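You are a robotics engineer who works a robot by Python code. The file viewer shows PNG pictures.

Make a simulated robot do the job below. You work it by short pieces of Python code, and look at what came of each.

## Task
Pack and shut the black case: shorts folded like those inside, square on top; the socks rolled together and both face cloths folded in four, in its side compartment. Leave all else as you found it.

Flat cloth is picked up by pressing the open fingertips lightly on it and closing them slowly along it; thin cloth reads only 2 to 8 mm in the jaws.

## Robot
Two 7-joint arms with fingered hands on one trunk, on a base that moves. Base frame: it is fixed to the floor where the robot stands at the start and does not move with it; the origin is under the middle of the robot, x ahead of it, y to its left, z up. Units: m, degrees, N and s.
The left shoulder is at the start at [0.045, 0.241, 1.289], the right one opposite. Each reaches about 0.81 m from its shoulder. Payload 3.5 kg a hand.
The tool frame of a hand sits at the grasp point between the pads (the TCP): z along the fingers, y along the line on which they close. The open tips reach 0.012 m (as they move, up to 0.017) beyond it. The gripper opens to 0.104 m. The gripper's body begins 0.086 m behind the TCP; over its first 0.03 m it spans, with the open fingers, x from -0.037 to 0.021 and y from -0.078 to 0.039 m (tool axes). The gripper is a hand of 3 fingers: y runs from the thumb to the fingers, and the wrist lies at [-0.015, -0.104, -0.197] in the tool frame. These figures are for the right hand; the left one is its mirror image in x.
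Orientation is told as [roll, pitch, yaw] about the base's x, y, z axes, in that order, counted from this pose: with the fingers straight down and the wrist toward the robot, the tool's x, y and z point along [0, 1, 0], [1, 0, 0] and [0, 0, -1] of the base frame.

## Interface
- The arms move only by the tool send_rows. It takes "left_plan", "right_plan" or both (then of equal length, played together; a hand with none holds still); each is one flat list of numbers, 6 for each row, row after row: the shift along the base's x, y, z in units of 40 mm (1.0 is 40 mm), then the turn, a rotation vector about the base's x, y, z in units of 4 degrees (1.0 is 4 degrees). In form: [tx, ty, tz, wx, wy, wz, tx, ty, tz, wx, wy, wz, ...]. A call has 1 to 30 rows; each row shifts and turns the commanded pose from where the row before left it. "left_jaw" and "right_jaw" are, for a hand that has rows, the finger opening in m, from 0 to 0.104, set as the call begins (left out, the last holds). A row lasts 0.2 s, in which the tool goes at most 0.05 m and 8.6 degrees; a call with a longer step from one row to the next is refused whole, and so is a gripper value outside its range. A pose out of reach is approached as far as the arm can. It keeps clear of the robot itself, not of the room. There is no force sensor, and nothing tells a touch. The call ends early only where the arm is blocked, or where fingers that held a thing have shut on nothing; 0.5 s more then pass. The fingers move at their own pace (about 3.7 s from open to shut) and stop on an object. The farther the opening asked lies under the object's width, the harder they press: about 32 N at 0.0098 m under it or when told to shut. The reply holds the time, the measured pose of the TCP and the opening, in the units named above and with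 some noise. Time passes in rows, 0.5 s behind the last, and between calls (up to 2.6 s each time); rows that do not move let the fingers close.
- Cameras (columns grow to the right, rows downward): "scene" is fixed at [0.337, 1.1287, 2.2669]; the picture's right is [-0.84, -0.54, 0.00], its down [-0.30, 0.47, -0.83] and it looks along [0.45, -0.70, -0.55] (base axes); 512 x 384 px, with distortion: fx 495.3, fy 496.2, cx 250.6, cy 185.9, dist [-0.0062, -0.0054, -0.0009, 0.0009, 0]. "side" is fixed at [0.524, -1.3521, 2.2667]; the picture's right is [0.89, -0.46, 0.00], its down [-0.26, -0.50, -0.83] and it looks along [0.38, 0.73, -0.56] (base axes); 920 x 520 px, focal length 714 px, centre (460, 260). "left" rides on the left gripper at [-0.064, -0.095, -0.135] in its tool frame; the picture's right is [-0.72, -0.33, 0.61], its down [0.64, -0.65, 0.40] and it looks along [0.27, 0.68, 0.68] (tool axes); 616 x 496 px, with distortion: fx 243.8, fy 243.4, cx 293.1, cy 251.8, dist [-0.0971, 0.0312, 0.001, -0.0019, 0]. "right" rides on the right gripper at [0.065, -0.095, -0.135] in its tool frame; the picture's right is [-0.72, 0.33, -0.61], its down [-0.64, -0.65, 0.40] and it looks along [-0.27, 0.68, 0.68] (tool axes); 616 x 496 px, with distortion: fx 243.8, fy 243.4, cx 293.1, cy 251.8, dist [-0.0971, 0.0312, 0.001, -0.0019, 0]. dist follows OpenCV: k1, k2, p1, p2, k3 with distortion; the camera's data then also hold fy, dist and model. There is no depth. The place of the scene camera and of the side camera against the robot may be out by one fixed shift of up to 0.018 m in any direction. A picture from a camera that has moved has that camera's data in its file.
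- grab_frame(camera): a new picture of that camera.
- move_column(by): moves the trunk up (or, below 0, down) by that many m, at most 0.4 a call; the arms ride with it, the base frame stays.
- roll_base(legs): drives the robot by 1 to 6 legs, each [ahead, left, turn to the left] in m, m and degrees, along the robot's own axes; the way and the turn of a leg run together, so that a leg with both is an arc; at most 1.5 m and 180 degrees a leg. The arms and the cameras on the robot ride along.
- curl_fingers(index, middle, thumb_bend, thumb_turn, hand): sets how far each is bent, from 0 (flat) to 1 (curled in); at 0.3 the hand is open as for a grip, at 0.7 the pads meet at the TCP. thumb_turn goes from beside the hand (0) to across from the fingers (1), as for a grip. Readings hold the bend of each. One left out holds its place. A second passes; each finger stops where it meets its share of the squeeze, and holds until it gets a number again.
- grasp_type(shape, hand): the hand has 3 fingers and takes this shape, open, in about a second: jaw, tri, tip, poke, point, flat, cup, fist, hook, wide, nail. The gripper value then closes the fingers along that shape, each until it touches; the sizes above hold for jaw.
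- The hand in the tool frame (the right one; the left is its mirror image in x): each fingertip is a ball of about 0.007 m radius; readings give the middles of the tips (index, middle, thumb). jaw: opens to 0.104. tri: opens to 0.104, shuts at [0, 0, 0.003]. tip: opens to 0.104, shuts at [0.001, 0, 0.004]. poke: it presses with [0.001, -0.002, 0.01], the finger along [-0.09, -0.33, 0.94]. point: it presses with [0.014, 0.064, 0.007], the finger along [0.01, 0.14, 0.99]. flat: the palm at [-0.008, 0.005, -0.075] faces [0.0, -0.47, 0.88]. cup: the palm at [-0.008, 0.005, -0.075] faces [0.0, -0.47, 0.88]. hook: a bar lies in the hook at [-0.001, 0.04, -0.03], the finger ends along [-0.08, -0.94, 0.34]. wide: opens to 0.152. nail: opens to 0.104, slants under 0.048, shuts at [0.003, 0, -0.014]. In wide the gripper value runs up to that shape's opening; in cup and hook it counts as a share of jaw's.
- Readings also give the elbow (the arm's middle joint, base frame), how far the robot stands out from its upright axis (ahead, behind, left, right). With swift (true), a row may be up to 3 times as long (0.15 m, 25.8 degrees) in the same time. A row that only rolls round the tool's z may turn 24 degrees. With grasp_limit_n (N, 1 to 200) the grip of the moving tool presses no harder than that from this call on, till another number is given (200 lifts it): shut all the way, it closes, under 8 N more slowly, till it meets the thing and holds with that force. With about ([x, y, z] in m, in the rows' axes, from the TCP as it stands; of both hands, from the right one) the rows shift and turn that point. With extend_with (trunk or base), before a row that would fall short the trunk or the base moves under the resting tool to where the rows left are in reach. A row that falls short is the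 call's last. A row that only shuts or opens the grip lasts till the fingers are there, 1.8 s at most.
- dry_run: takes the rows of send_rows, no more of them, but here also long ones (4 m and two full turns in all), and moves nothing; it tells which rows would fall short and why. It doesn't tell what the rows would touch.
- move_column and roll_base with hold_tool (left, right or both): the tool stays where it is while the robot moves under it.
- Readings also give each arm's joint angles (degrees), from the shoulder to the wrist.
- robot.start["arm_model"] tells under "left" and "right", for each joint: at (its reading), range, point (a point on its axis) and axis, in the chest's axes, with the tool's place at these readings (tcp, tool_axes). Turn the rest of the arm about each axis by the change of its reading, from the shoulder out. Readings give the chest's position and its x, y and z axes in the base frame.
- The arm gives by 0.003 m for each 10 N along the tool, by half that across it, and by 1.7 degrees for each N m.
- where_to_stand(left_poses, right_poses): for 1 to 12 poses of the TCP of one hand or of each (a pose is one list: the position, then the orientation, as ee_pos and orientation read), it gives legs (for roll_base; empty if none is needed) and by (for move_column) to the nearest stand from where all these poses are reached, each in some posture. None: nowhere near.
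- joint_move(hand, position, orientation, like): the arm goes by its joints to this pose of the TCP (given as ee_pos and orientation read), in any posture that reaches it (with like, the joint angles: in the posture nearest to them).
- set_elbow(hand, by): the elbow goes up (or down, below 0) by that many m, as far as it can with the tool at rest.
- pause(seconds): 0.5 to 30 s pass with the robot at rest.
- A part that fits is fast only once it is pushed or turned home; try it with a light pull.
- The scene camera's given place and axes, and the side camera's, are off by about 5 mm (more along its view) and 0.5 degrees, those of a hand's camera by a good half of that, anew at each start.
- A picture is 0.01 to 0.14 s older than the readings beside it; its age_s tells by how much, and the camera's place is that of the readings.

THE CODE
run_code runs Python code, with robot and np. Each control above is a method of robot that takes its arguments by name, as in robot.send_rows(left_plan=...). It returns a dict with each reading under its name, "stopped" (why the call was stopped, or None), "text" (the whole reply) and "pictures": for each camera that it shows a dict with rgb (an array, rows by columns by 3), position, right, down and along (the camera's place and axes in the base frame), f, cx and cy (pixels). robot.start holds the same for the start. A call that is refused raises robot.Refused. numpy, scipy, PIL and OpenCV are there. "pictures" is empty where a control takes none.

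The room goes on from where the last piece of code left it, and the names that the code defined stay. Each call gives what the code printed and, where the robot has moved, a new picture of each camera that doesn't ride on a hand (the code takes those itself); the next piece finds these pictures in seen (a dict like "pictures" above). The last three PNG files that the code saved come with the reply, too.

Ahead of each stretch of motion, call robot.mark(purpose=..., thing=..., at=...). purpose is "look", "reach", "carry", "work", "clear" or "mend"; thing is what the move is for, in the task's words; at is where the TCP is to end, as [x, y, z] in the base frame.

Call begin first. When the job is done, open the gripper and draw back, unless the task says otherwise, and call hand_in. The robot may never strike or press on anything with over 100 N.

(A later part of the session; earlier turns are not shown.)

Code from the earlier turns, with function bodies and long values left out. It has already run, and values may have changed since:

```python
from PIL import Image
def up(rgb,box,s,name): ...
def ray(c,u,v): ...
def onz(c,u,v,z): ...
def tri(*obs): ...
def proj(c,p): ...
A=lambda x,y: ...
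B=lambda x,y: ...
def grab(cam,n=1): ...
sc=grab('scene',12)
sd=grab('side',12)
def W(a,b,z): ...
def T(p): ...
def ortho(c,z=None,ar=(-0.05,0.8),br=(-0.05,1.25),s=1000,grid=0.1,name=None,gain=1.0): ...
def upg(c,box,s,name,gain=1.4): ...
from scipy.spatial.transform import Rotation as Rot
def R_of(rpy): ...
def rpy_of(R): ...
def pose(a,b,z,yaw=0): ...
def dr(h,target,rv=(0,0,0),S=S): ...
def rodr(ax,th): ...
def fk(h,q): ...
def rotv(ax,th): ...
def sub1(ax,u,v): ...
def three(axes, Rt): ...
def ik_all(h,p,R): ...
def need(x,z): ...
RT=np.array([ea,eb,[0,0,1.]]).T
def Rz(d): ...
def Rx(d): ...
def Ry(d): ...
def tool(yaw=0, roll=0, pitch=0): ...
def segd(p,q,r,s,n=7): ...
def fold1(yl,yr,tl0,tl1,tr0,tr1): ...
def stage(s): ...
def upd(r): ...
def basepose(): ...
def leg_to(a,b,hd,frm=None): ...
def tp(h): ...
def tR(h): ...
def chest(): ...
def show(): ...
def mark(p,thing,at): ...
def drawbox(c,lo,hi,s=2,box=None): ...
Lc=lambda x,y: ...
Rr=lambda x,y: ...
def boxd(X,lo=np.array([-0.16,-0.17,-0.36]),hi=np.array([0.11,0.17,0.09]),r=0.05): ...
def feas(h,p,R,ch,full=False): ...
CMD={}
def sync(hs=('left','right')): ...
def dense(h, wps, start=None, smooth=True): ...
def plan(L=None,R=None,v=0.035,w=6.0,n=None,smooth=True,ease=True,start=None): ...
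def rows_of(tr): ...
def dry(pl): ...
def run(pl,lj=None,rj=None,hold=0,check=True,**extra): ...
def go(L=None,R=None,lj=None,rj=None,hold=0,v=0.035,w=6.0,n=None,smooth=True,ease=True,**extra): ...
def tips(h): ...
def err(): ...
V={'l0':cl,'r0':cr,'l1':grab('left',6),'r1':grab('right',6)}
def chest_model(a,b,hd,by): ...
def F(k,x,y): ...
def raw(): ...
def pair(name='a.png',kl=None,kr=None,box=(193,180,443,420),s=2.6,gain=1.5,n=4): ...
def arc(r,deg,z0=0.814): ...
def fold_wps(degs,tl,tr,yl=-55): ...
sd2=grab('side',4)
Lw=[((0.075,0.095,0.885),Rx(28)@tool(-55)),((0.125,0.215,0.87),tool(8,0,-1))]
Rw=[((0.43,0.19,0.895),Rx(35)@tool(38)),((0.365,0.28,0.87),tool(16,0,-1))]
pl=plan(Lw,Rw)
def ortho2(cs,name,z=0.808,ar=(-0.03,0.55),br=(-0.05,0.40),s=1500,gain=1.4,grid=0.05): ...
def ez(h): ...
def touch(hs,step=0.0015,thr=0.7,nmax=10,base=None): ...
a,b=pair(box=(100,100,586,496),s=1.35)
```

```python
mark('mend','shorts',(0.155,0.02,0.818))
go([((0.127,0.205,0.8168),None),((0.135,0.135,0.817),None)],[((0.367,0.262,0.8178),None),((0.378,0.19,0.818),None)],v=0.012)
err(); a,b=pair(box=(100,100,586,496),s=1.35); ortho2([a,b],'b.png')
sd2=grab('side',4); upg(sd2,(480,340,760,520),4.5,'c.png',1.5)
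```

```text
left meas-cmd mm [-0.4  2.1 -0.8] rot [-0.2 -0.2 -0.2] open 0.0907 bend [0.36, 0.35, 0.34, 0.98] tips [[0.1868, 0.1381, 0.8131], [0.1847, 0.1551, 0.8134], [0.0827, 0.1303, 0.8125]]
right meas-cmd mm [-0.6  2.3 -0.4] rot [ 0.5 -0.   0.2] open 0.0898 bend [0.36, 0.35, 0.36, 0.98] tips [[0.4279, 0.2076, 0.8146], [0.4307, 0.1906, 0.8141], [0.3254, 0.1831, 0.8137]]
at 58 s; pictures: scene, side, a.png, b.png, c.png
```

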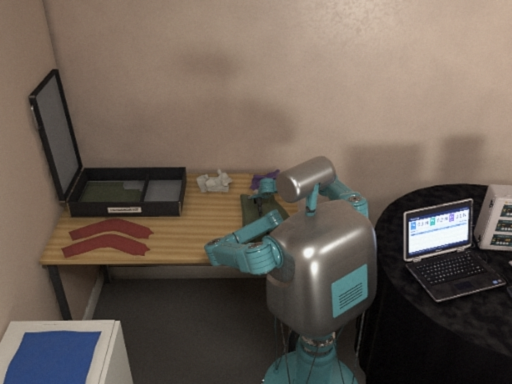

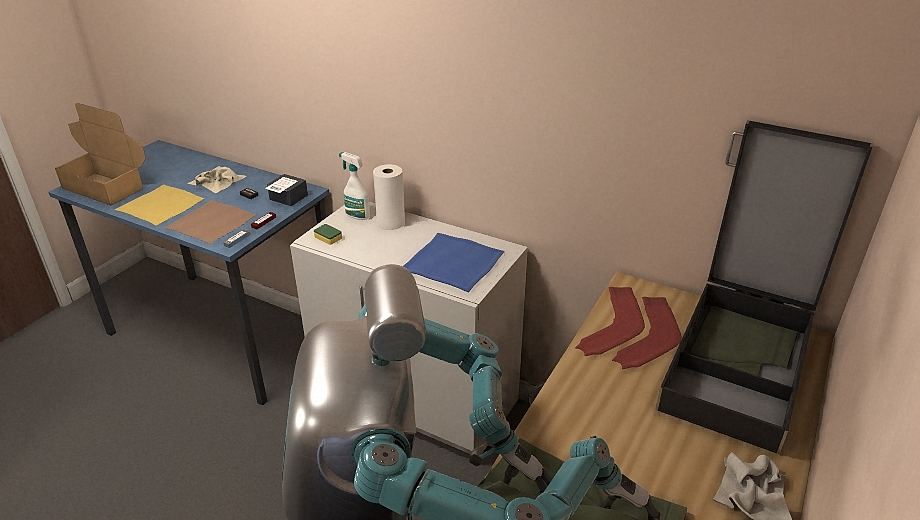

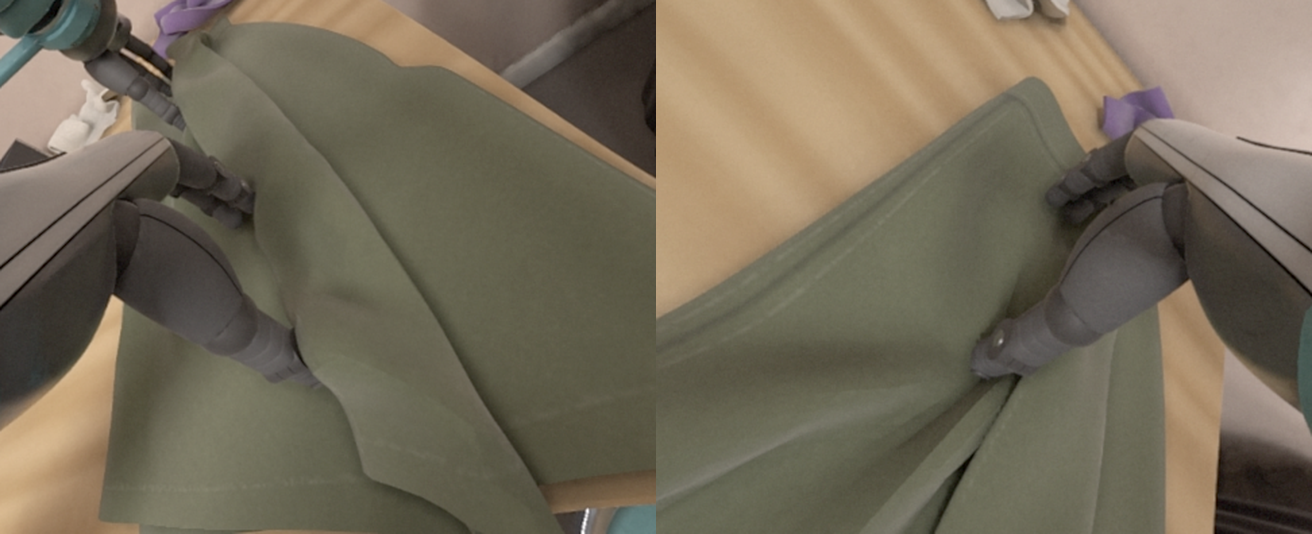

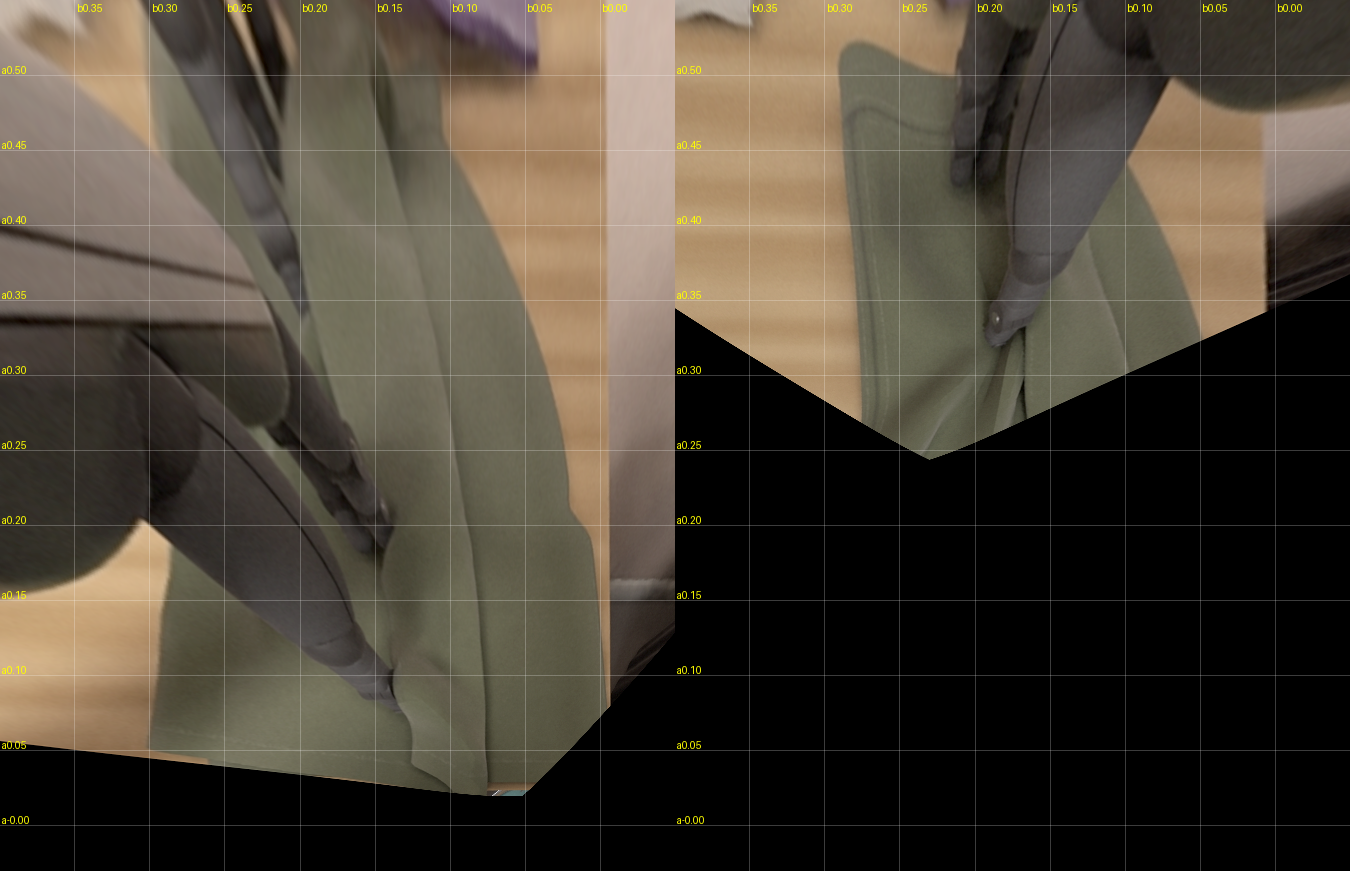

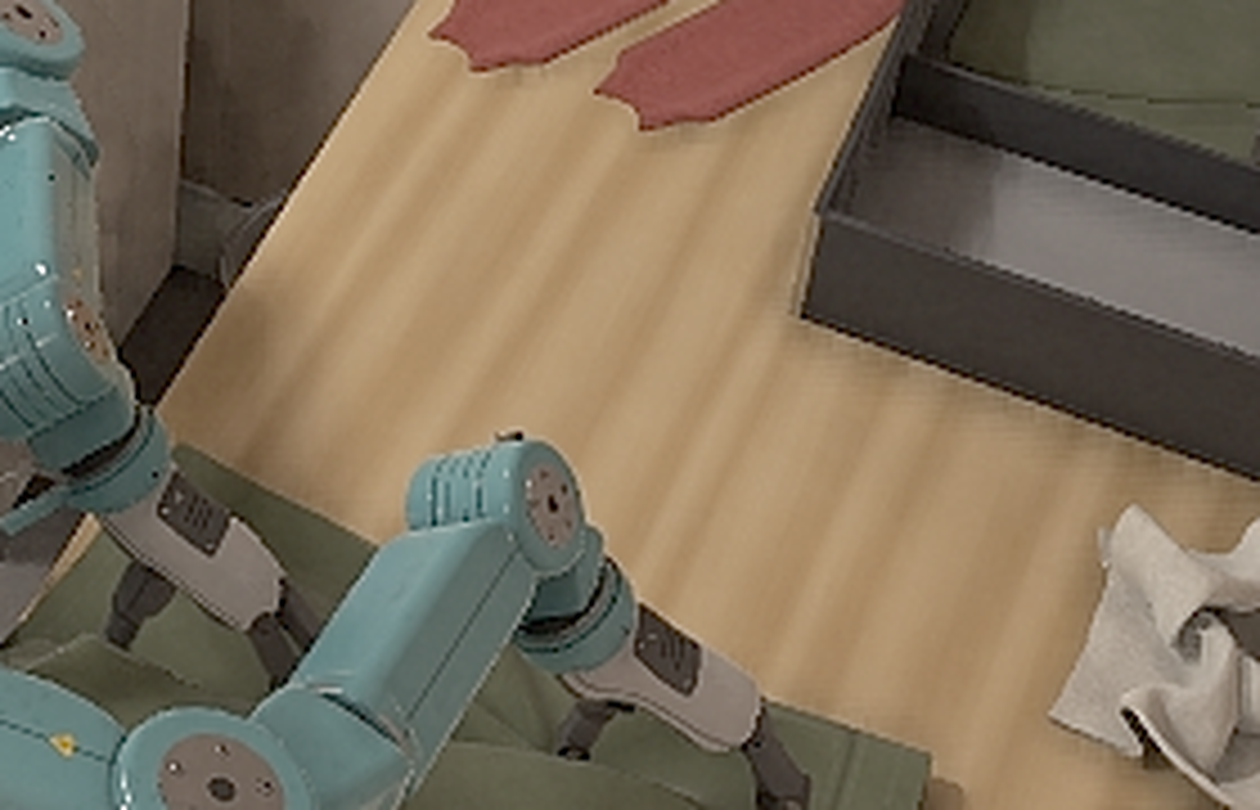

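```python
go([((0.137,0.118,0.819),None),((0.139,0.088,0.832),None)],[((0.380,0.178,0.826),None),((0.384,0.148,0.832),None)],v=0.012)
err(); a,b=pair(box=(100,100,586,496),s=1.35); ortho2([a,b],'b.png')
sd2=grab('side',4); upg(sd2,(460,400,740,520),4.5,'c.png',1.5)
```

```text
left meas-cmd mm [-0.   2.8 -0.8] rot [-0.2 -0.3 -0.1] open 0.0904 bend [0.36, 0.35, 0.35, 0.98] tips [[0.1912, 0.0919, 0.8282], [0.189, 0.1089, 0.8284], [0.0871, 0.084, 0.8274]]
right meas-cmd mm [-0.9  2.7  0.3] rot [ 0.5 -0.1  0.3] open 0.0901 bend [0.36, 0.35, 0.35, 0.98] tips [[0.4336, 0.1661, 0.8293], [0.4365, 0.1491, 0.8289], [0.3309, 0.1402, 0.8284]]
code4:16: RuntimeWarning: overflow encountered in cast
  uv=proj(c,pts).astype(np.float32)
at 60 s; pictures: scene, side, a.png, b.png, c.png
```

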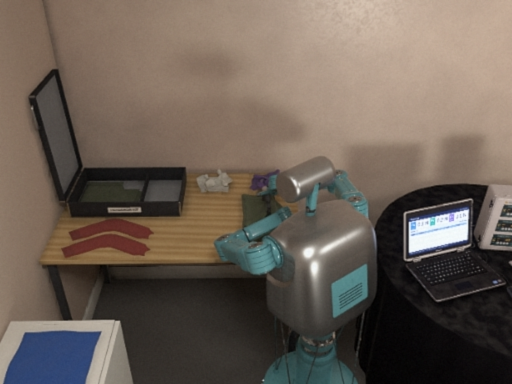

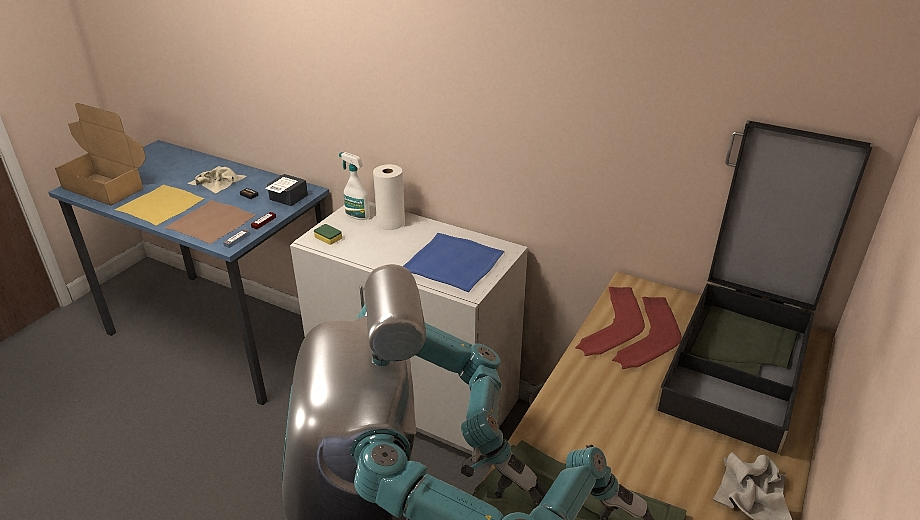

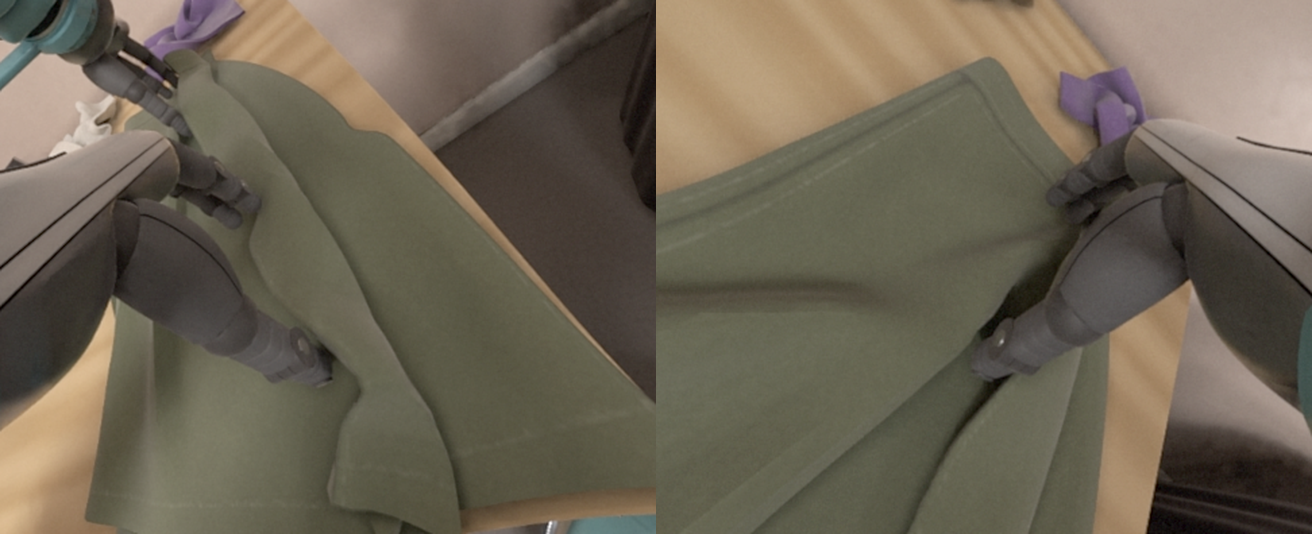

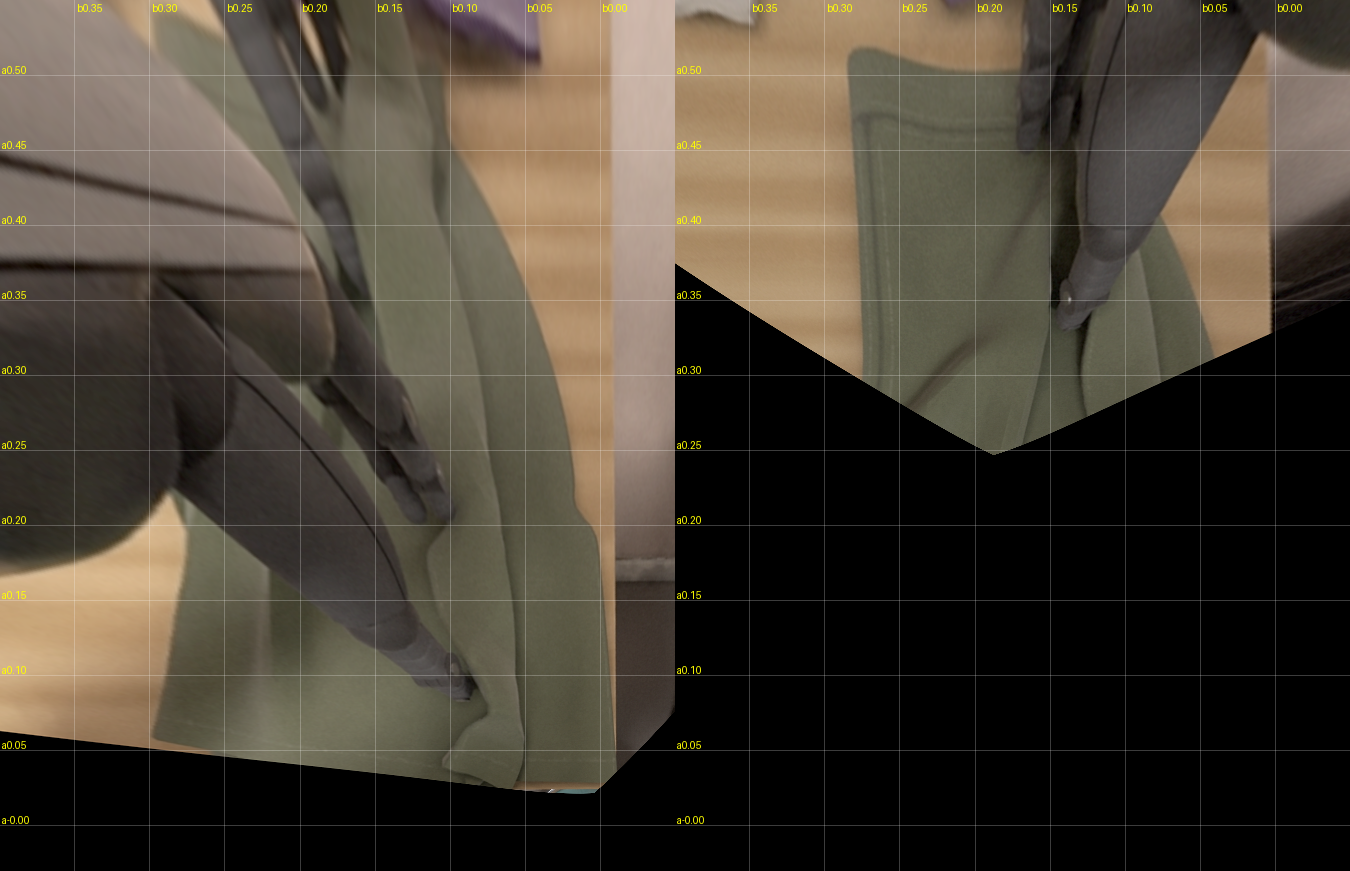

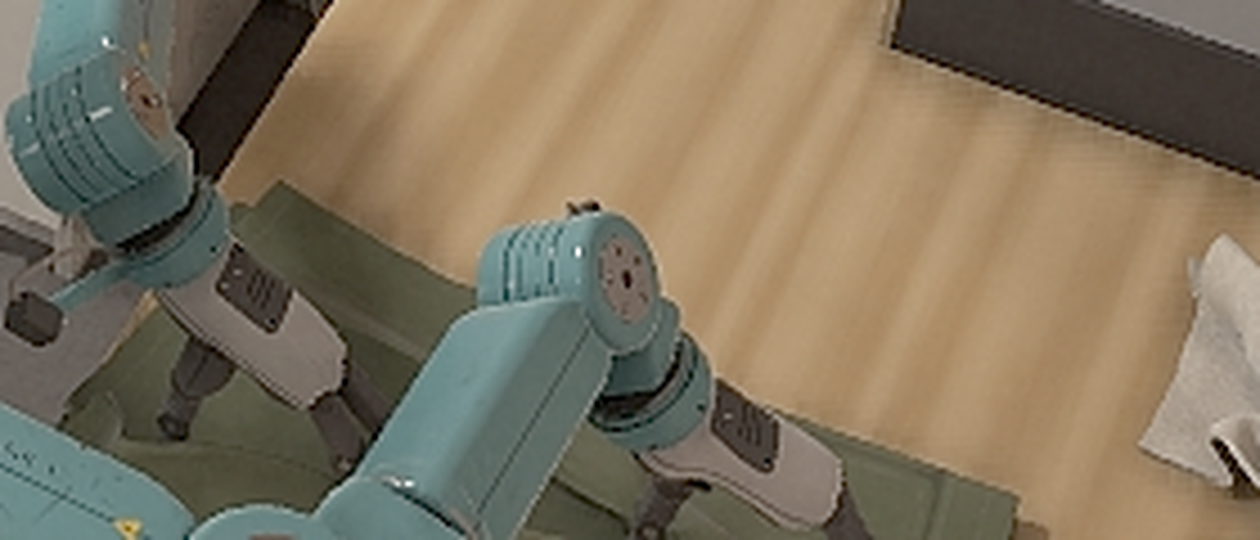

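```python
go([((0.139,0.082,0.824),None),((0.141,0.04,0.822),None),((0.143,-0.005,0.822),None)],[((0.384,0.143,0.824),None),((0.39,0.095,0.822),None),((0.396,0.045,0.822),None)],v=0.012)
err(); a,b=pair(box=(100,100,586,496),s=1.35); ortho2([a,b],'b.png')
```

```text
left meas-cmd mm [-0.2  2.7 -0.6] rot [-0.1 -0.3 -0.1] open 0.0904 bend [0.36, 0.35, 0.35, 0.98] tips [[0.1951, -0.0012, 0.8184], [0.1929, 0.0158, 0.8187], [0.0909, -0.0091, 0.8176]]
right meas-cmd mm [-0.3  2.3  0. ] rot [ 0.5 -0.   0.3] open 0.0901 bend [0.36, 0.35, 0.35, 0.98] tips [[0.4461, 0.0627, 0.819], [0.449, 0.0457, 0.8185], [0.3439, 0.0379, 0.8183]]
at 62 s; pictures: scene, side, a.png, b.png
```

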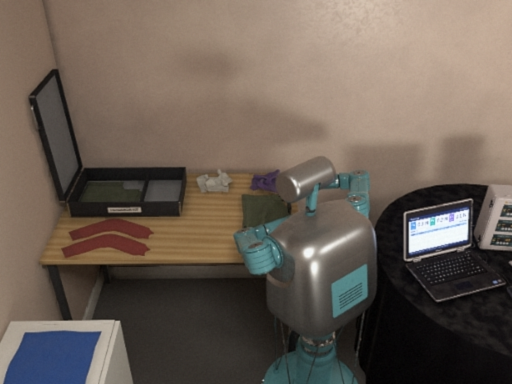

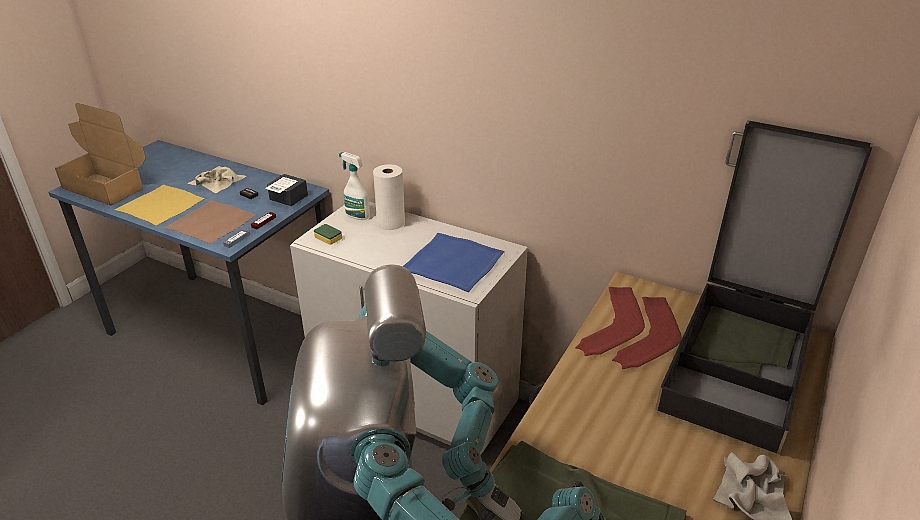

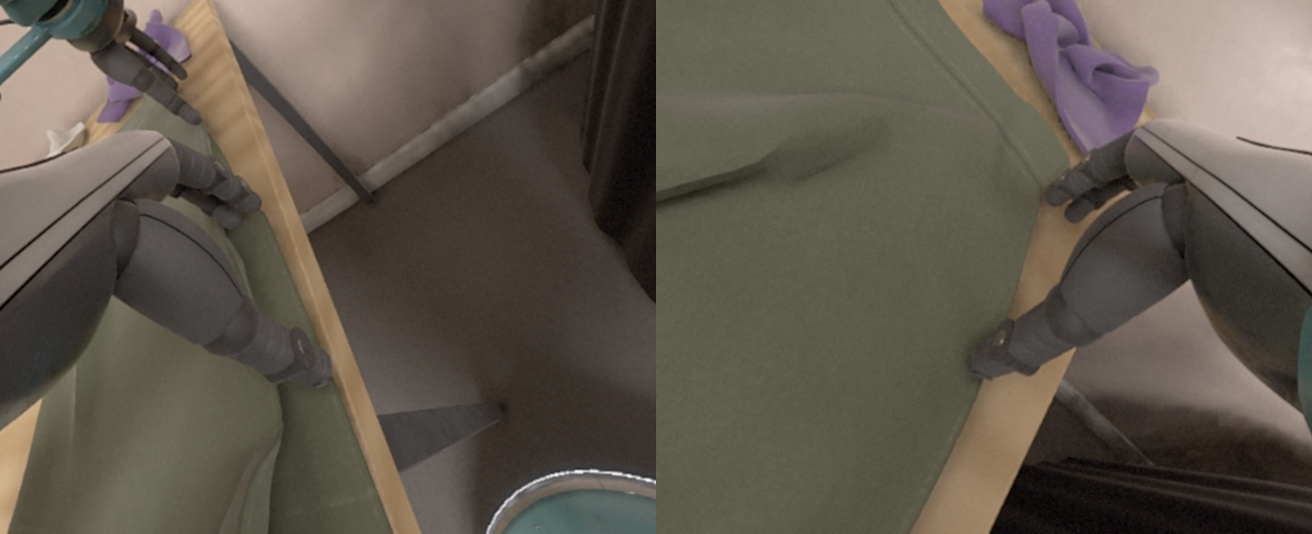

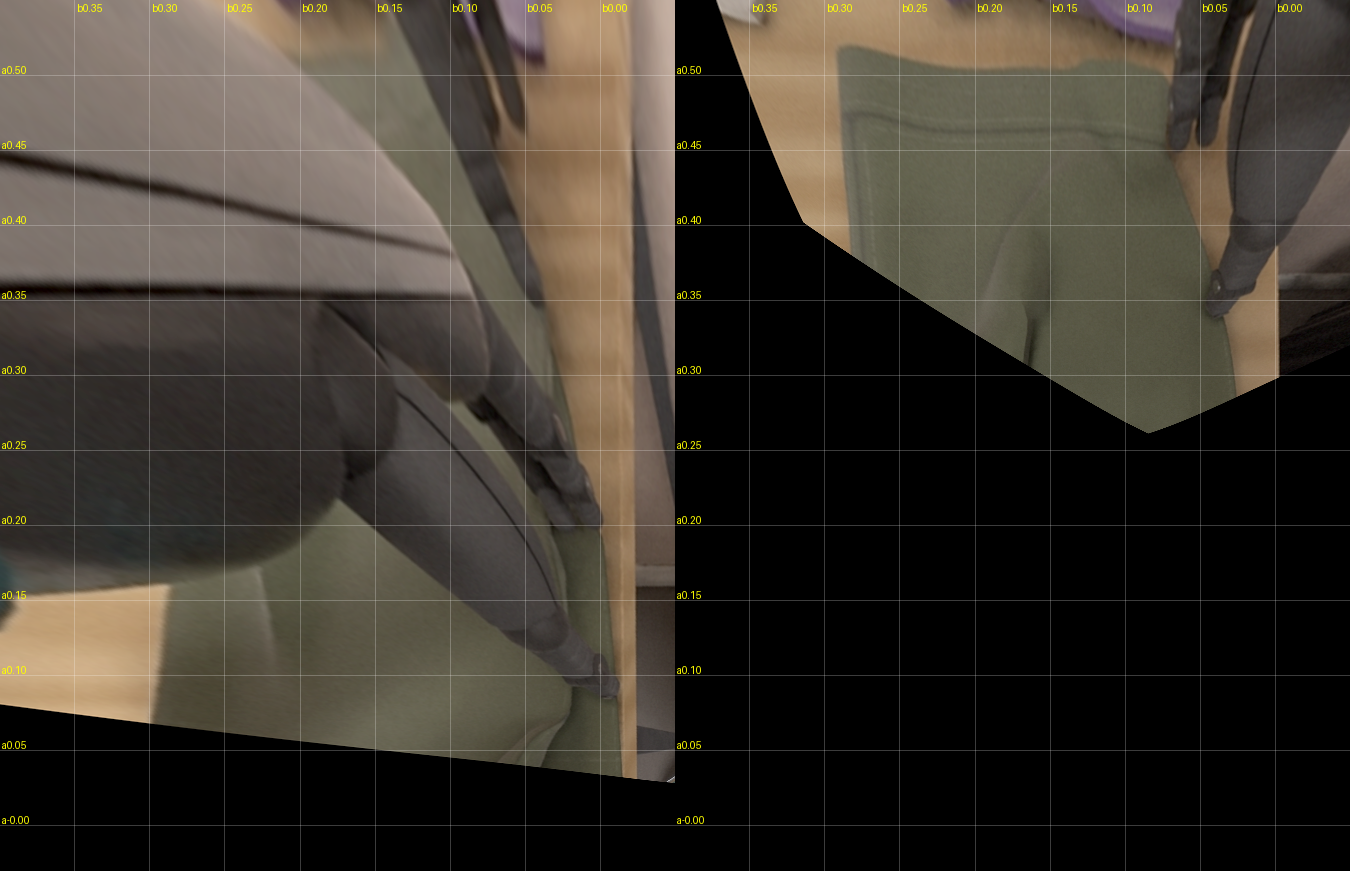

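```python
import warnings; warnings.filterwarnings('ignore')
mark('reach','shorts',(0.21,0.25,0.97))
Lw=[((0.145,0.0,0.87),None),((0.19,0.30,0.99),tool(10))]
Rw=[((0.39,0.04,0.87),None),((0.23,0.01,0.99),tool(20))]
pl=plan(Lw,Rw); print(len(pl['left'][0]),dry(pl)); run(pl,lj=0.06,rj=0.06); show()
a,b=pair(box=(0,0,586,496),s=1.15,n=6); ortho2([a,b],'b.png')
```

```text
14 every row is in reach
t 65.5 base [-0.268 -0.038 35.908] chest [-0.211   0.0032  1.1222] pitch 11.8 travel [-0.216, 0.538]
left [0.1896 0.3026 0.9892] rpy [-0.2  0.  10. ] open 0.0597 bend [0.47, 0.47, 0.47, 1.0] q [104.8, 21.4, -81.1, 94.9, 66.0, -74.8, 49.8] elbow [-0.1488  0.4476  1.138 ]
right [0.2294 0.0118 0.9897] rpy [ 0.5 -0.4 20.1] open 0.0597 bend [0.47, 0.47, 0.47, 1.0] q [104.4, 64.4, -75.3, 141.6, -113.6, 99.8, -92.3] elbow [ 0.2236 -0.3006  1.133 ]
at 65 s; pictures: scene, side, a.png, b.png
```

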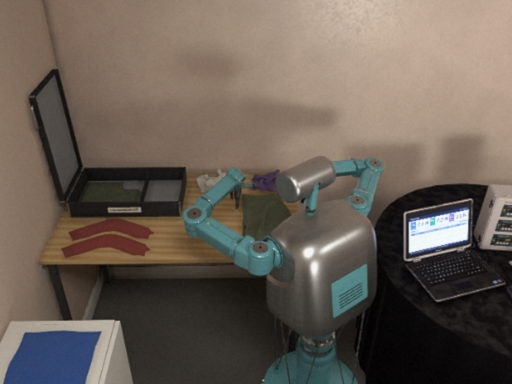

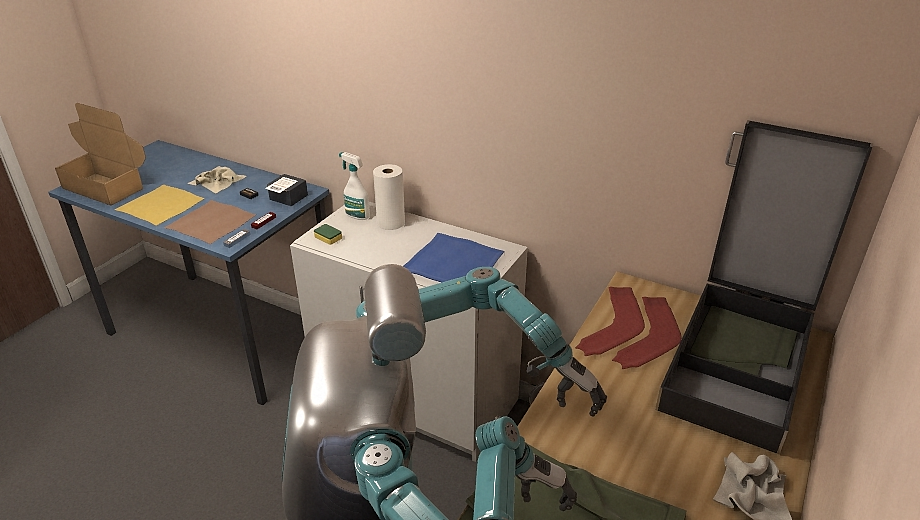

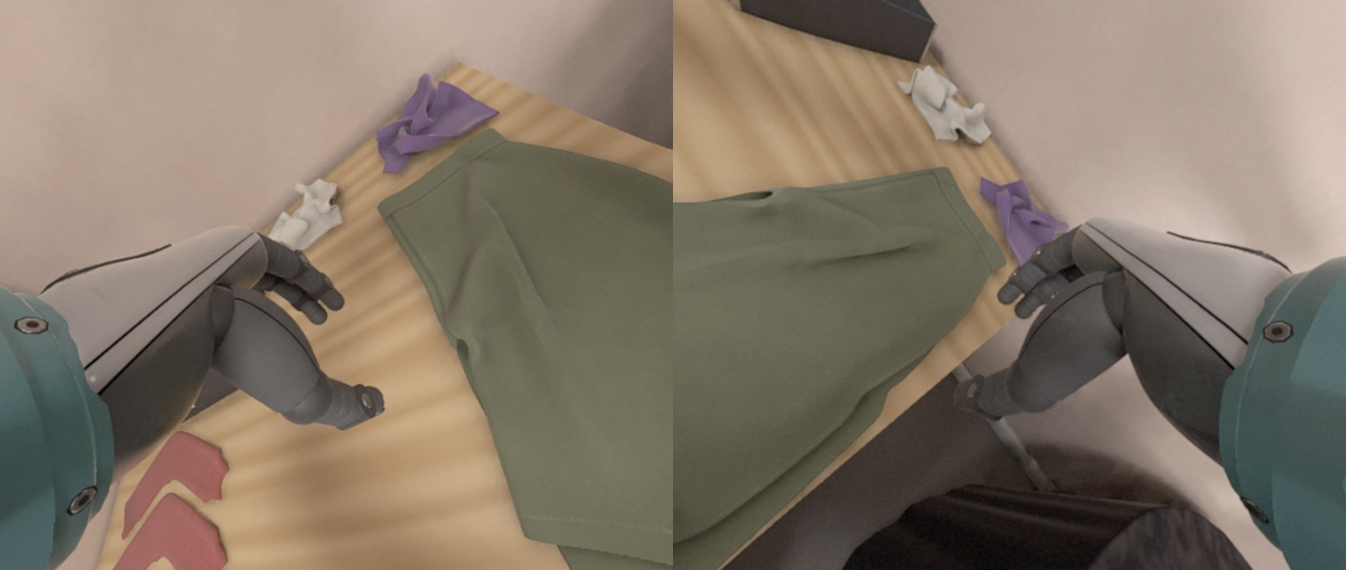

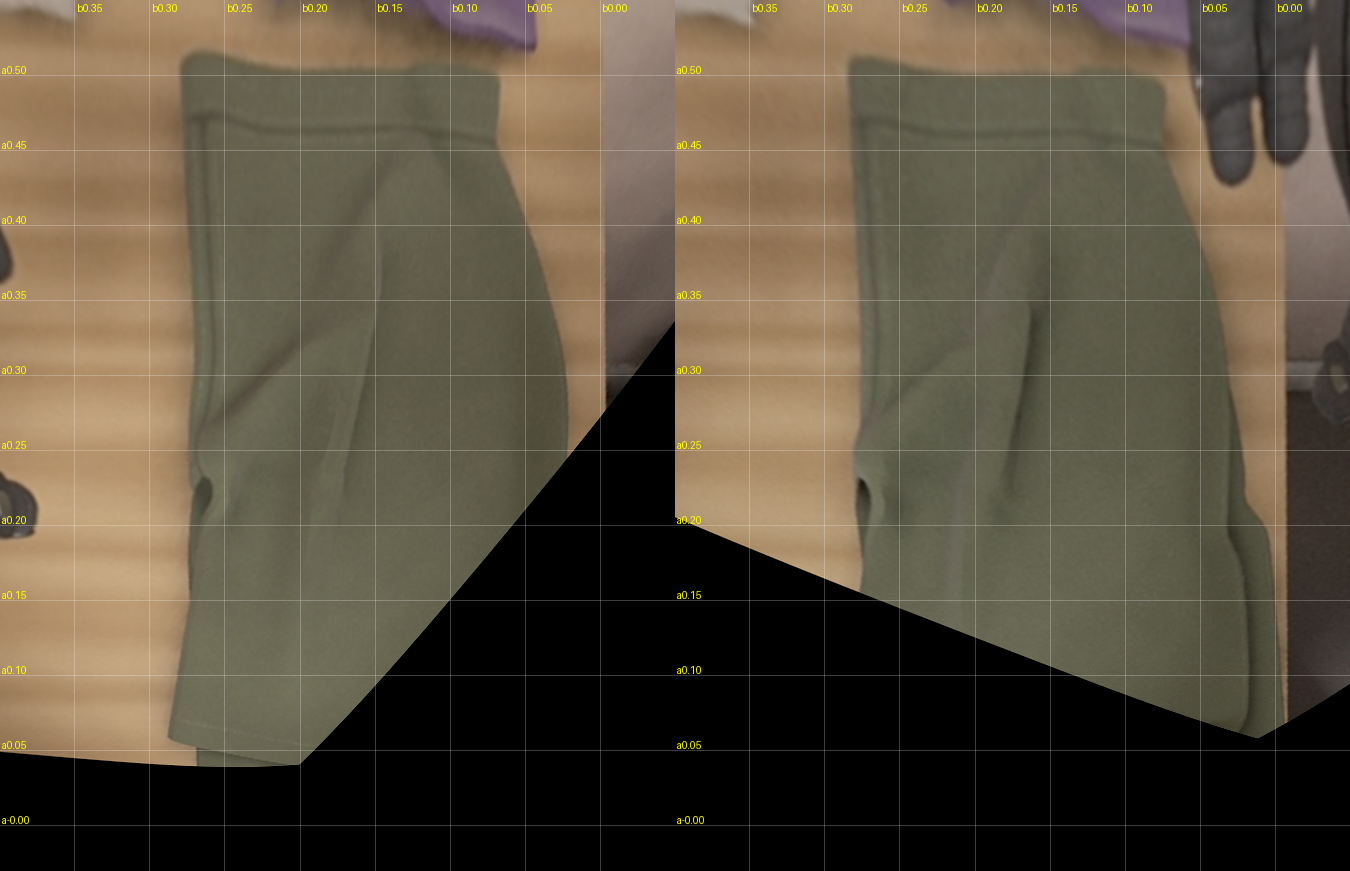

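```python
from scipy.optimize import least_squares
V['sd']=sd; V['sc']=sc
def FB(x,y): return ('sd',440+x/2.6-0.5,100+y/2.6-0.5)
def FA(x,y): return ('sc',10+x/4-0.5,50+y/4-0.5)
def G(k,x,y): return (k,x/2-.25,y/2-.25)
LM={'table FL':([G('l0',612,647),G('r0',25,159),FB(459,447),FA(120,848)],0.800),
'sock1 toe':([G('l2',610,858),G('l0',928,631),G('r0',141,517),FB(352,644),FA(561,799)],0.803),
'sock1 toe b':([G('l2',684,957),G('l0',909,662),G('r0',89,502),FB(376,665),FA(538,823)],0.803),
'sock2 toe':([G('l2',449,780),G('l0',925,541),G('r0',268,506),FB(446,676),FA(577,732)],0.803),
'sock1 cuff':([G('l0',664,645),G('r0',46,233),FB(439,487),FA(223,830)],0.803),
'sock2 cuff':([G('l0',663,541),G('r0',237,252),FB(584,514),FA(234,729)],0.803),
'hem':([G('l2',747,731),G('l0',996,685),G('r0',73,584),FB(312,682),FA(615,832)],None),
'crotch':([G('l2',571,298),G('r0',357,832),FB(368,935),FA(900,722)],0.803),
'hem in':([G('l2',785,241),G('r0',98,919),FB(210,842),FA(866,828)],0.803),
'waist':([G('r2',543,549),G('l0',1074,318),G('r0',521,599),FB(708,902),FA(755,578)],None),
'case top FR':([G('r2',52,212),G('l0',1021,404),G('r0',420,551),FB(578,748),FA(682,607)],None),
'case top BR':([G('l0',988,216),G('r0',603,519),FB(905,860),FA(705,470)],None),
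'case top FL':([G('l0',637,461),G('r0',334,214),FB(695,479),FA(230,606)],None),
'case top BL':([G('l0',663,324),G('r0',508,261),FB(972,551),FA(298,471)],None),
'lid top back':([G('l0',442,81),FB(1122,116),FA(190,78)],None),
'div top back':([G('r2',622,208),G('l0',843,287),G('r0',547,422),('sd',650+855/6-.5,270+708/6-.5)],None),
'pile waist':([G('l0',773,328),G('r0',506,372),('sd',650+826/6-.5,270+583/6-.5),G('r2',534,140)],None),
'pile notch':([G('l0',783,357),G('r0',477,377),('sd',650+672/6-.5,270+565/6-.5)],None)}
# note the socks' side-view tips may be swapped; robust loss handles outliers
camof=lambda k:{'l':'left','r':'right'}[k[0]] if k[0] in 'lr' else {'sd':'side','sc':'scene'}[k]
names=['left','right','side','scene']
def corr(c,x):
    Rm=np.array([c['right'],c['down'],c['along']]).T; R2=Rm@Rot.from_rotvec(x[3:]).as_matrix(); d=dict(c)
    d['position']=np.array(c['position'])+Rm@x[:3]; d['right'],d['down'],d['along']=R2.T; return d
P0=np.array([tri(*[(V[k],u,v) for k,u,v in o])[0] for o,z in LM.values()])
def resid(x,verbose=False):
    cs={n:x[6*i:6*i+6] for i,n in enumerate(names)}; Pp=x[24:].reshape(-1,3); r=[]
    for (nm,(o,z)),p in zip(LM.items(),Pp):
        e=[proj(corr(V[k],cs[camof(k)]),p)-[u,v] for k,u,v in o]; r+=list(np.ravel(e)/0.6)
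        if z is not None: r.append((p[2]-z)/0.0015)
        if verbose: print(nm,T(p),np.round(np.linalg.norm(e,axis=1),1))
    for n in names:
        r+=list(cs[n][:3]/(0.002 if n in('left','right') else 0.012))+list(cs[n][3:]/np.radians(0.25 if n in('left','right') else 0.5))
    return np.array(r)
sol=least_squares(resid,np.concatenate([np.zeros(24),P0.ravel()]),loss='soft_l1',x_scale=0.003); resid(sol.x,True)
CAL={n:sol.x[6*i:6*i+6] for i,n in enumerate(names)}
for n in names: print(n,CAL[n][:3]*1000,np.degrees(CAL[n][3:]))
```

```text
table FL [0.015  1.1729 0.7995] [1.3 0.7 0.3 1.4]
sock1 toe [0.078  0.6906 0.8033] [ 0.1  0.4  0.5 12.1  0.5]
sock1 toe b [0.0398 0.7119 0.7999] [ 0.3  0.4  0.3 11.9  0.4]
sock2 toe [0.1968 0.6915 0.8038] [ 0.1  0.2  1.1 13.7  0.3]
sock1 cuff [0.0252 1.0615 0.8038] [0.7 0.4 0.3 0.8]
sock2 cuff [0.211  1.1003 0.8027] [0.5 1.2 0.5 0.4]
hem [0.0243 0.6262 0.8039] [0.2 0.8 0.2 0.1 0.6]
crotch [0.2156 0.3097 0.8032] [0.2 0.2 0.1 0.3]
hem in [0.0253 0.3446 0.8034] [0.5 0.4 0.3 0.2]
waist [0.5015 0.5061 0.8164] [0.5 0.2 1.2 0.6 0.3]
case top FR [0.333  0.5787 0.8868] [0.2 0.7 1.1 1.3 0.6]
case top BR [0.6587 0.5808 0.8878] [0.5 2.1 0.1 0.3]
case top FL [0.3309 1.1234 0.8926] [0.4 0.2 1.5 0.7]
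case top BL [0.6534 1.127  0.8938] [0.4 0.6 0.2 0.2]
lid top back [0.6519 1.1537 1.4441] [0.2 0.2 0.5]
div top back [0.6473 0.7871 0.8557] [0.4 1.1 1.6 0.4]
pile waist [0.6261 0.9222 0.8132] [1.9 0.1 0.7 0.5]
pile notch [0.5566 0.9007 0.8143] [0.4 0.6 0.1]
left [ 0.5805 -0.8147 -1.5816] [-0.0634  0.0247  0.0337]
right [1.842  2.8157 2.8955] [-0.0047 -0.0204 -0.1166]
side [-0.9213  0.8994  7.9458] [0.1335 0.3607 0.1796]
scene [ 5.474  -2.5945 -8.9624] [0.2637 0.0954 0.1571]
at 65 s; pictures: none, as the robot has not moved
```

```python
_grab=grab
def grab(cam,n=1): return corr(_grab(cam,n),CAL[cam])
VC={k:corr(c,CAL[camof(k)]) for k,c in V.items()}
ortho2([VC['sd'],VC['r0']],'a.png',z=0.814,ar=(0.28,0.70),br=(0.75,1.17),s=1600,gain=1.9)
ortho2([VC['l0'],VC['l1']],'b.png',z=0.814,ar=(0.28,0.70),br=(0.75,1.17),s=1600,gain=1.9)
ortho2([VC['sd'],VC['r1']],'c.png',z=0.889,ar=(0.28,0.70),br=(0.55,1.17),s=1100,gain=2.2)
```

```text
at 65 s; pictures: a.png, b.png, c.png
```

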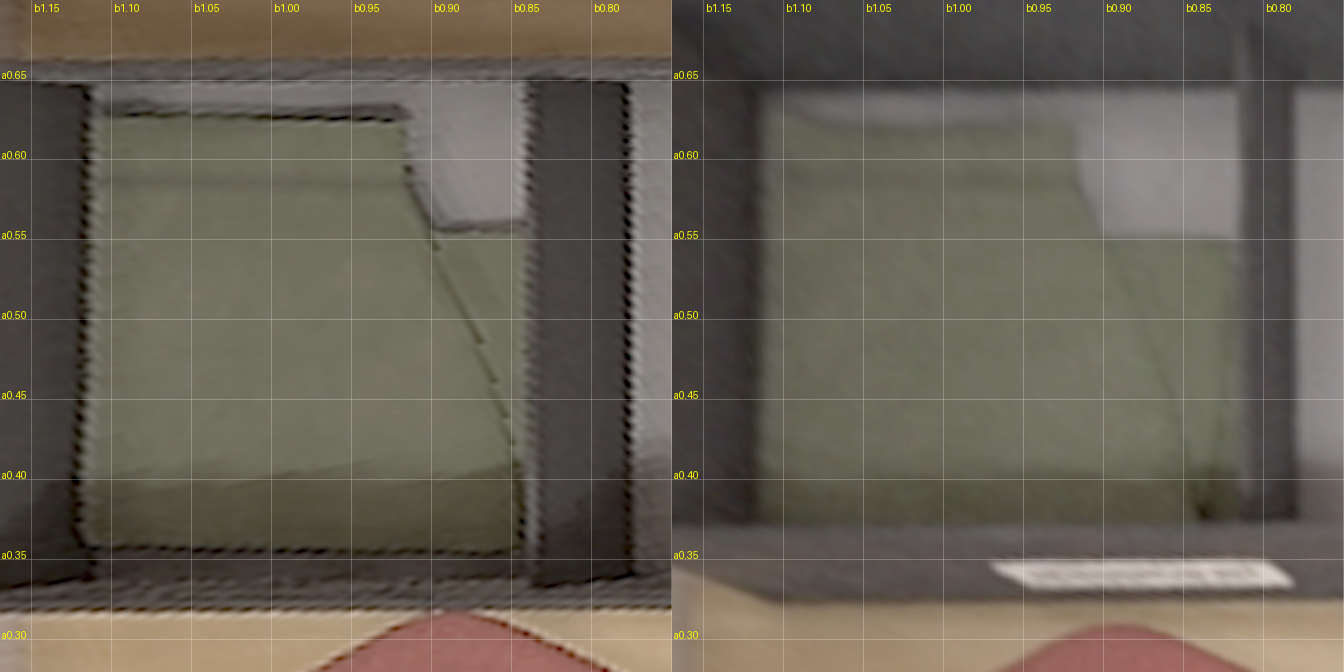

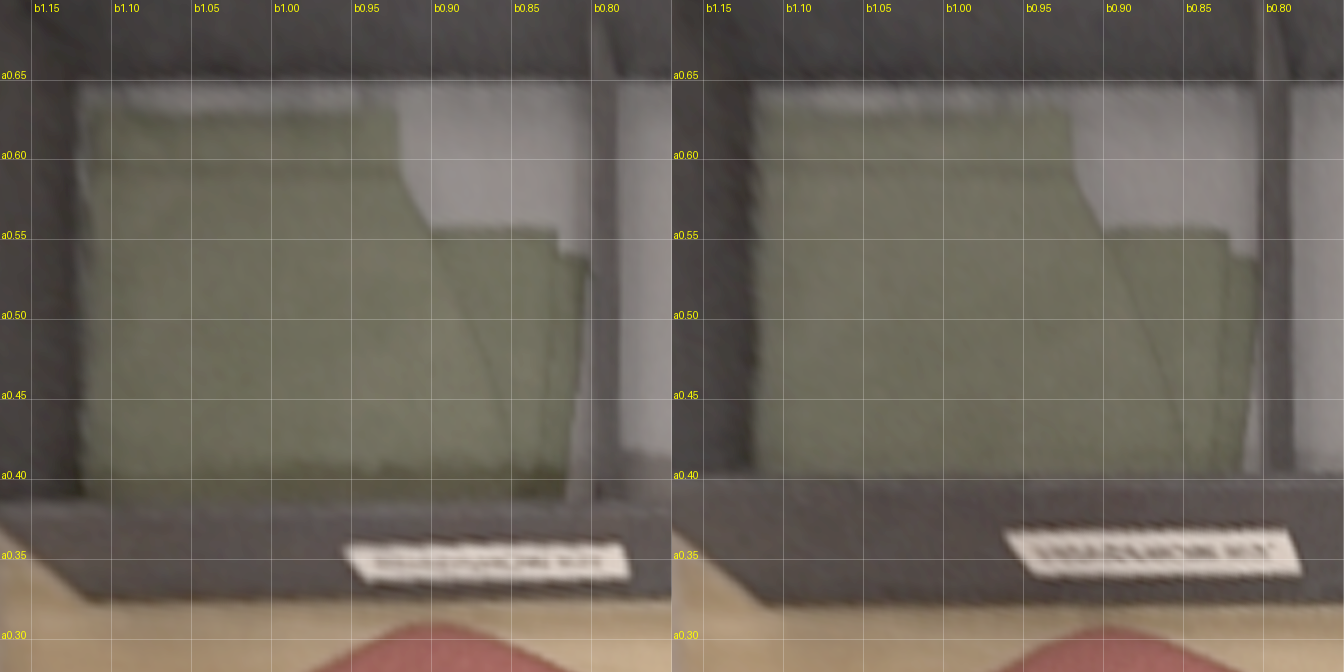

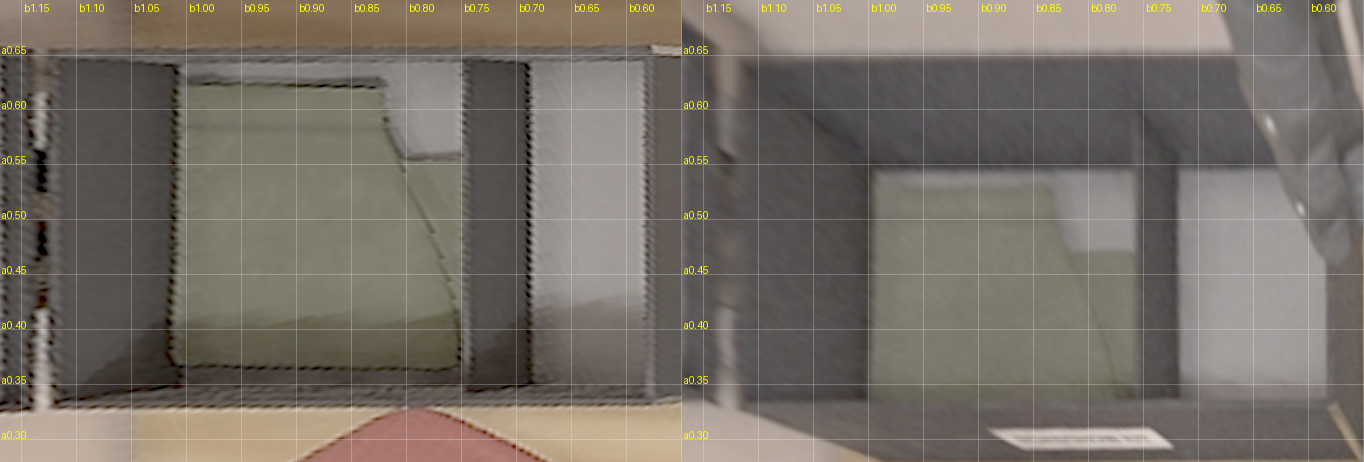

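```python
c=V['l2']; Rt_=RT@tool(-50); 
pos=np.array([-0.064,-0.095,-0.135]); rr=np.array([-0.72,-0.33,0.61]);dd=np.array([0.64,-0.65,0.40]);al=np.array([0.27,0.68,0.68])
ct=dict(c); ct.update(position=pos,right=rr/np.linalg.norm(rr),down=dd/np.linalg.norm(dd),along=al/np.linalg.norm(al))
for uv in [(662,700),(600,730),(520,727),(440,685),(375,640),(300,760),(200,835),(600,540),(575,485),(530,445),(450,405),(400,395),(300,425)]:
    o,d=ray(ct,uv[0]/2,uv[1]/2); print(uv,(o+d*(0-o[0])/d[0]).round(3))
print('bin',[T(onz(VC['l0'],x/2,y/2,0.28)).round(3) for x,y in[(756,735),(810,686),(860,745),(815,797)]],T(tri((VC['l0'],810/2,686/2),(VC['r0'],20/2,550/2))[0]))
print('cab',T(onz(VC['l0'],927/2,880/2,0.03)),T(onz(VC['sd'],476,305,0.80)))
print('lid',[T(tri((VC['l0'],x/2,y/2),(VC['sd'],u,v))[0]) for x,y,u,v in[(349,243,748.5,121.5),(442,81,871,144),(364,287,733.5,133),(436,337,726.5,164)]])
out=[]
for hd in (5,15,25,35):
  for by in (-0.17,-0.22,-0.27,-0.32):
    pit=4+max(0,-by-0.07)*78; zp=1.2903+by-0.36*np.cos(np.radians(pit))
    hx=0.06/np.cos(np.radians(pit))+max(0,0.80-zp)*np.tan(np.radians(pit))
    a0=0.015-0.025-(hx*np.cos(np.radians(hd))+0.12*np.sin(np.radians(hd))+0.05); b0=0.76-np.sqrt(0.27**2-(a0+0.34)**2)
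    ch=chest_model(a0,b0,hd,by)
    o=[feas('left',[0.62,1.075,1.07],tool(20,0,-40),ch),feas('right',[0.62,0.875,1.07],tool(35,0,-40),ch),feas('left',[0.385,1.075,0.835],tool(20,0,0),ch),feas('right',[0.385,0.875,0.835],tool(35,0,0),ch)]
    print(hd,by,round(a0,3),round(b0,3),[(int(f),round(float(d),3)) for f,d in o])
```

```text
(662, 700) [ 0.    -0.04   0.009]
(600, 730) [ 0.    -0.053 -0.032]
(520, 727) [ 0.    -0.055 -0.06 ]
(440, 685) [ 0.    -0.048 -0.079]
(375, 640) [ 0.    -0.042 -0.091]
(300, 760) [ 0.    -0.064 -0.103]
(200, 835) [ 0.    -0.072 -0.113]
(600, 540) [0.    0.039 0.021]
(575, 485) [0.    0.079 0.024]
(530, 445) [ 0.     0.09  -0.005]
(450, 405) [ 0.     0.075 -0.055]
(400, 395) [ 0.     0.057 -0.079]
(300, 425) [ 0.     0.011 -0.109]
bin [array([-0.092,  1.088,  0.28 ]), array([0.038, 0.972, 0.28 ]), array([-0.069,  0.86 ,  0.28 ]), array([-0.192,  0.944,  0.28 ])] [-0.0151  0.8328  0.545 ]
cab [-0.3201  0.7599  0.03  ] [-0.3281  0.7547  0.8   ]
lid [array([0.3339, 1.1609, 1.4398]), array([0.6519, 1.1532, 1.4441]), array([0.3   , 1.1621, 1.4005]), array([0.3016, 1.1581, 1.3008])]
5 -0.17 -0.138 0.581 [(61, 0.524), (-1, 0.626), (45, 0.423), (-1, 0.569)]
5 -0.22 -0.154 0.564 [(59, 0.528), (-1, 0.634), (44, 0.417), (-1, 0.57)]
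5 -0.27 -0.176 0.545 [(50, 0.546), (-1, 0.654), (46, 0.426), (-1, 0.583)]
5 -0.32 -0.205 0.526 [(29, 0.574), (-1, 0.682), (43, 0.447), (-1, 0.605)]
15 -0.17 -0.157 0.562 [(-1, 0.586), (-1, 0.608), (61, 0.481), (6, 0.554)]
15 -0.22 -0.172 0.549 [(-1, 0.587), (-1, 0.612), (58, 0.472), (5, 0.55)]
15 -0.27 -0.193 0.533 [(-1, 0.6), (-1, 0.627), (54, 0.475), (3, 0.557)]
15 -0.32 -0.221 0.517 [(-1, 0.623), (-1, 0.651), (47, 0.491), (-1, 0.573)]
25 -0.17 -0.172 0.548 [(-1, 0.647), (-1, 0.583), (52, 0.539), (21, 0.53)]
25 -0.22 -0.187 0.538 [(-1, 0.646), (-1, 0.584), (55, 0.528), (22, 0.521)]
25 -0.27 -0.207 0.525 [(-1, 0.655), (-1, 0.595), (55, 0.528), (21, 0.523)]
25 -0.32 -0.233 0.512 [(-1, 0.675), (-1, 0.616), (50, 0.539), (20, 0.533)]
35 -0.17 -0.185 0.539 [(-1, 0.706), (41, 0.554), (-1, 0.596), (37, 0.5)]
35 -0.22 -0.197 0.531 [(-1, 0.703), (42, 0.552), (-1, 0.583), (39, 0.487)]
35 -0.27 -0.216 0.52 [(-1, 0.71), (39, 0.561), (19, 0.581), (40, 0.483)]
35 -0.32 -0.239 0.509 [(-1, 0.726), (23, 0.579), (-1, 0.589), (39, 0.489)]
at 65 s; pictures: none, as the robot has not moved
```

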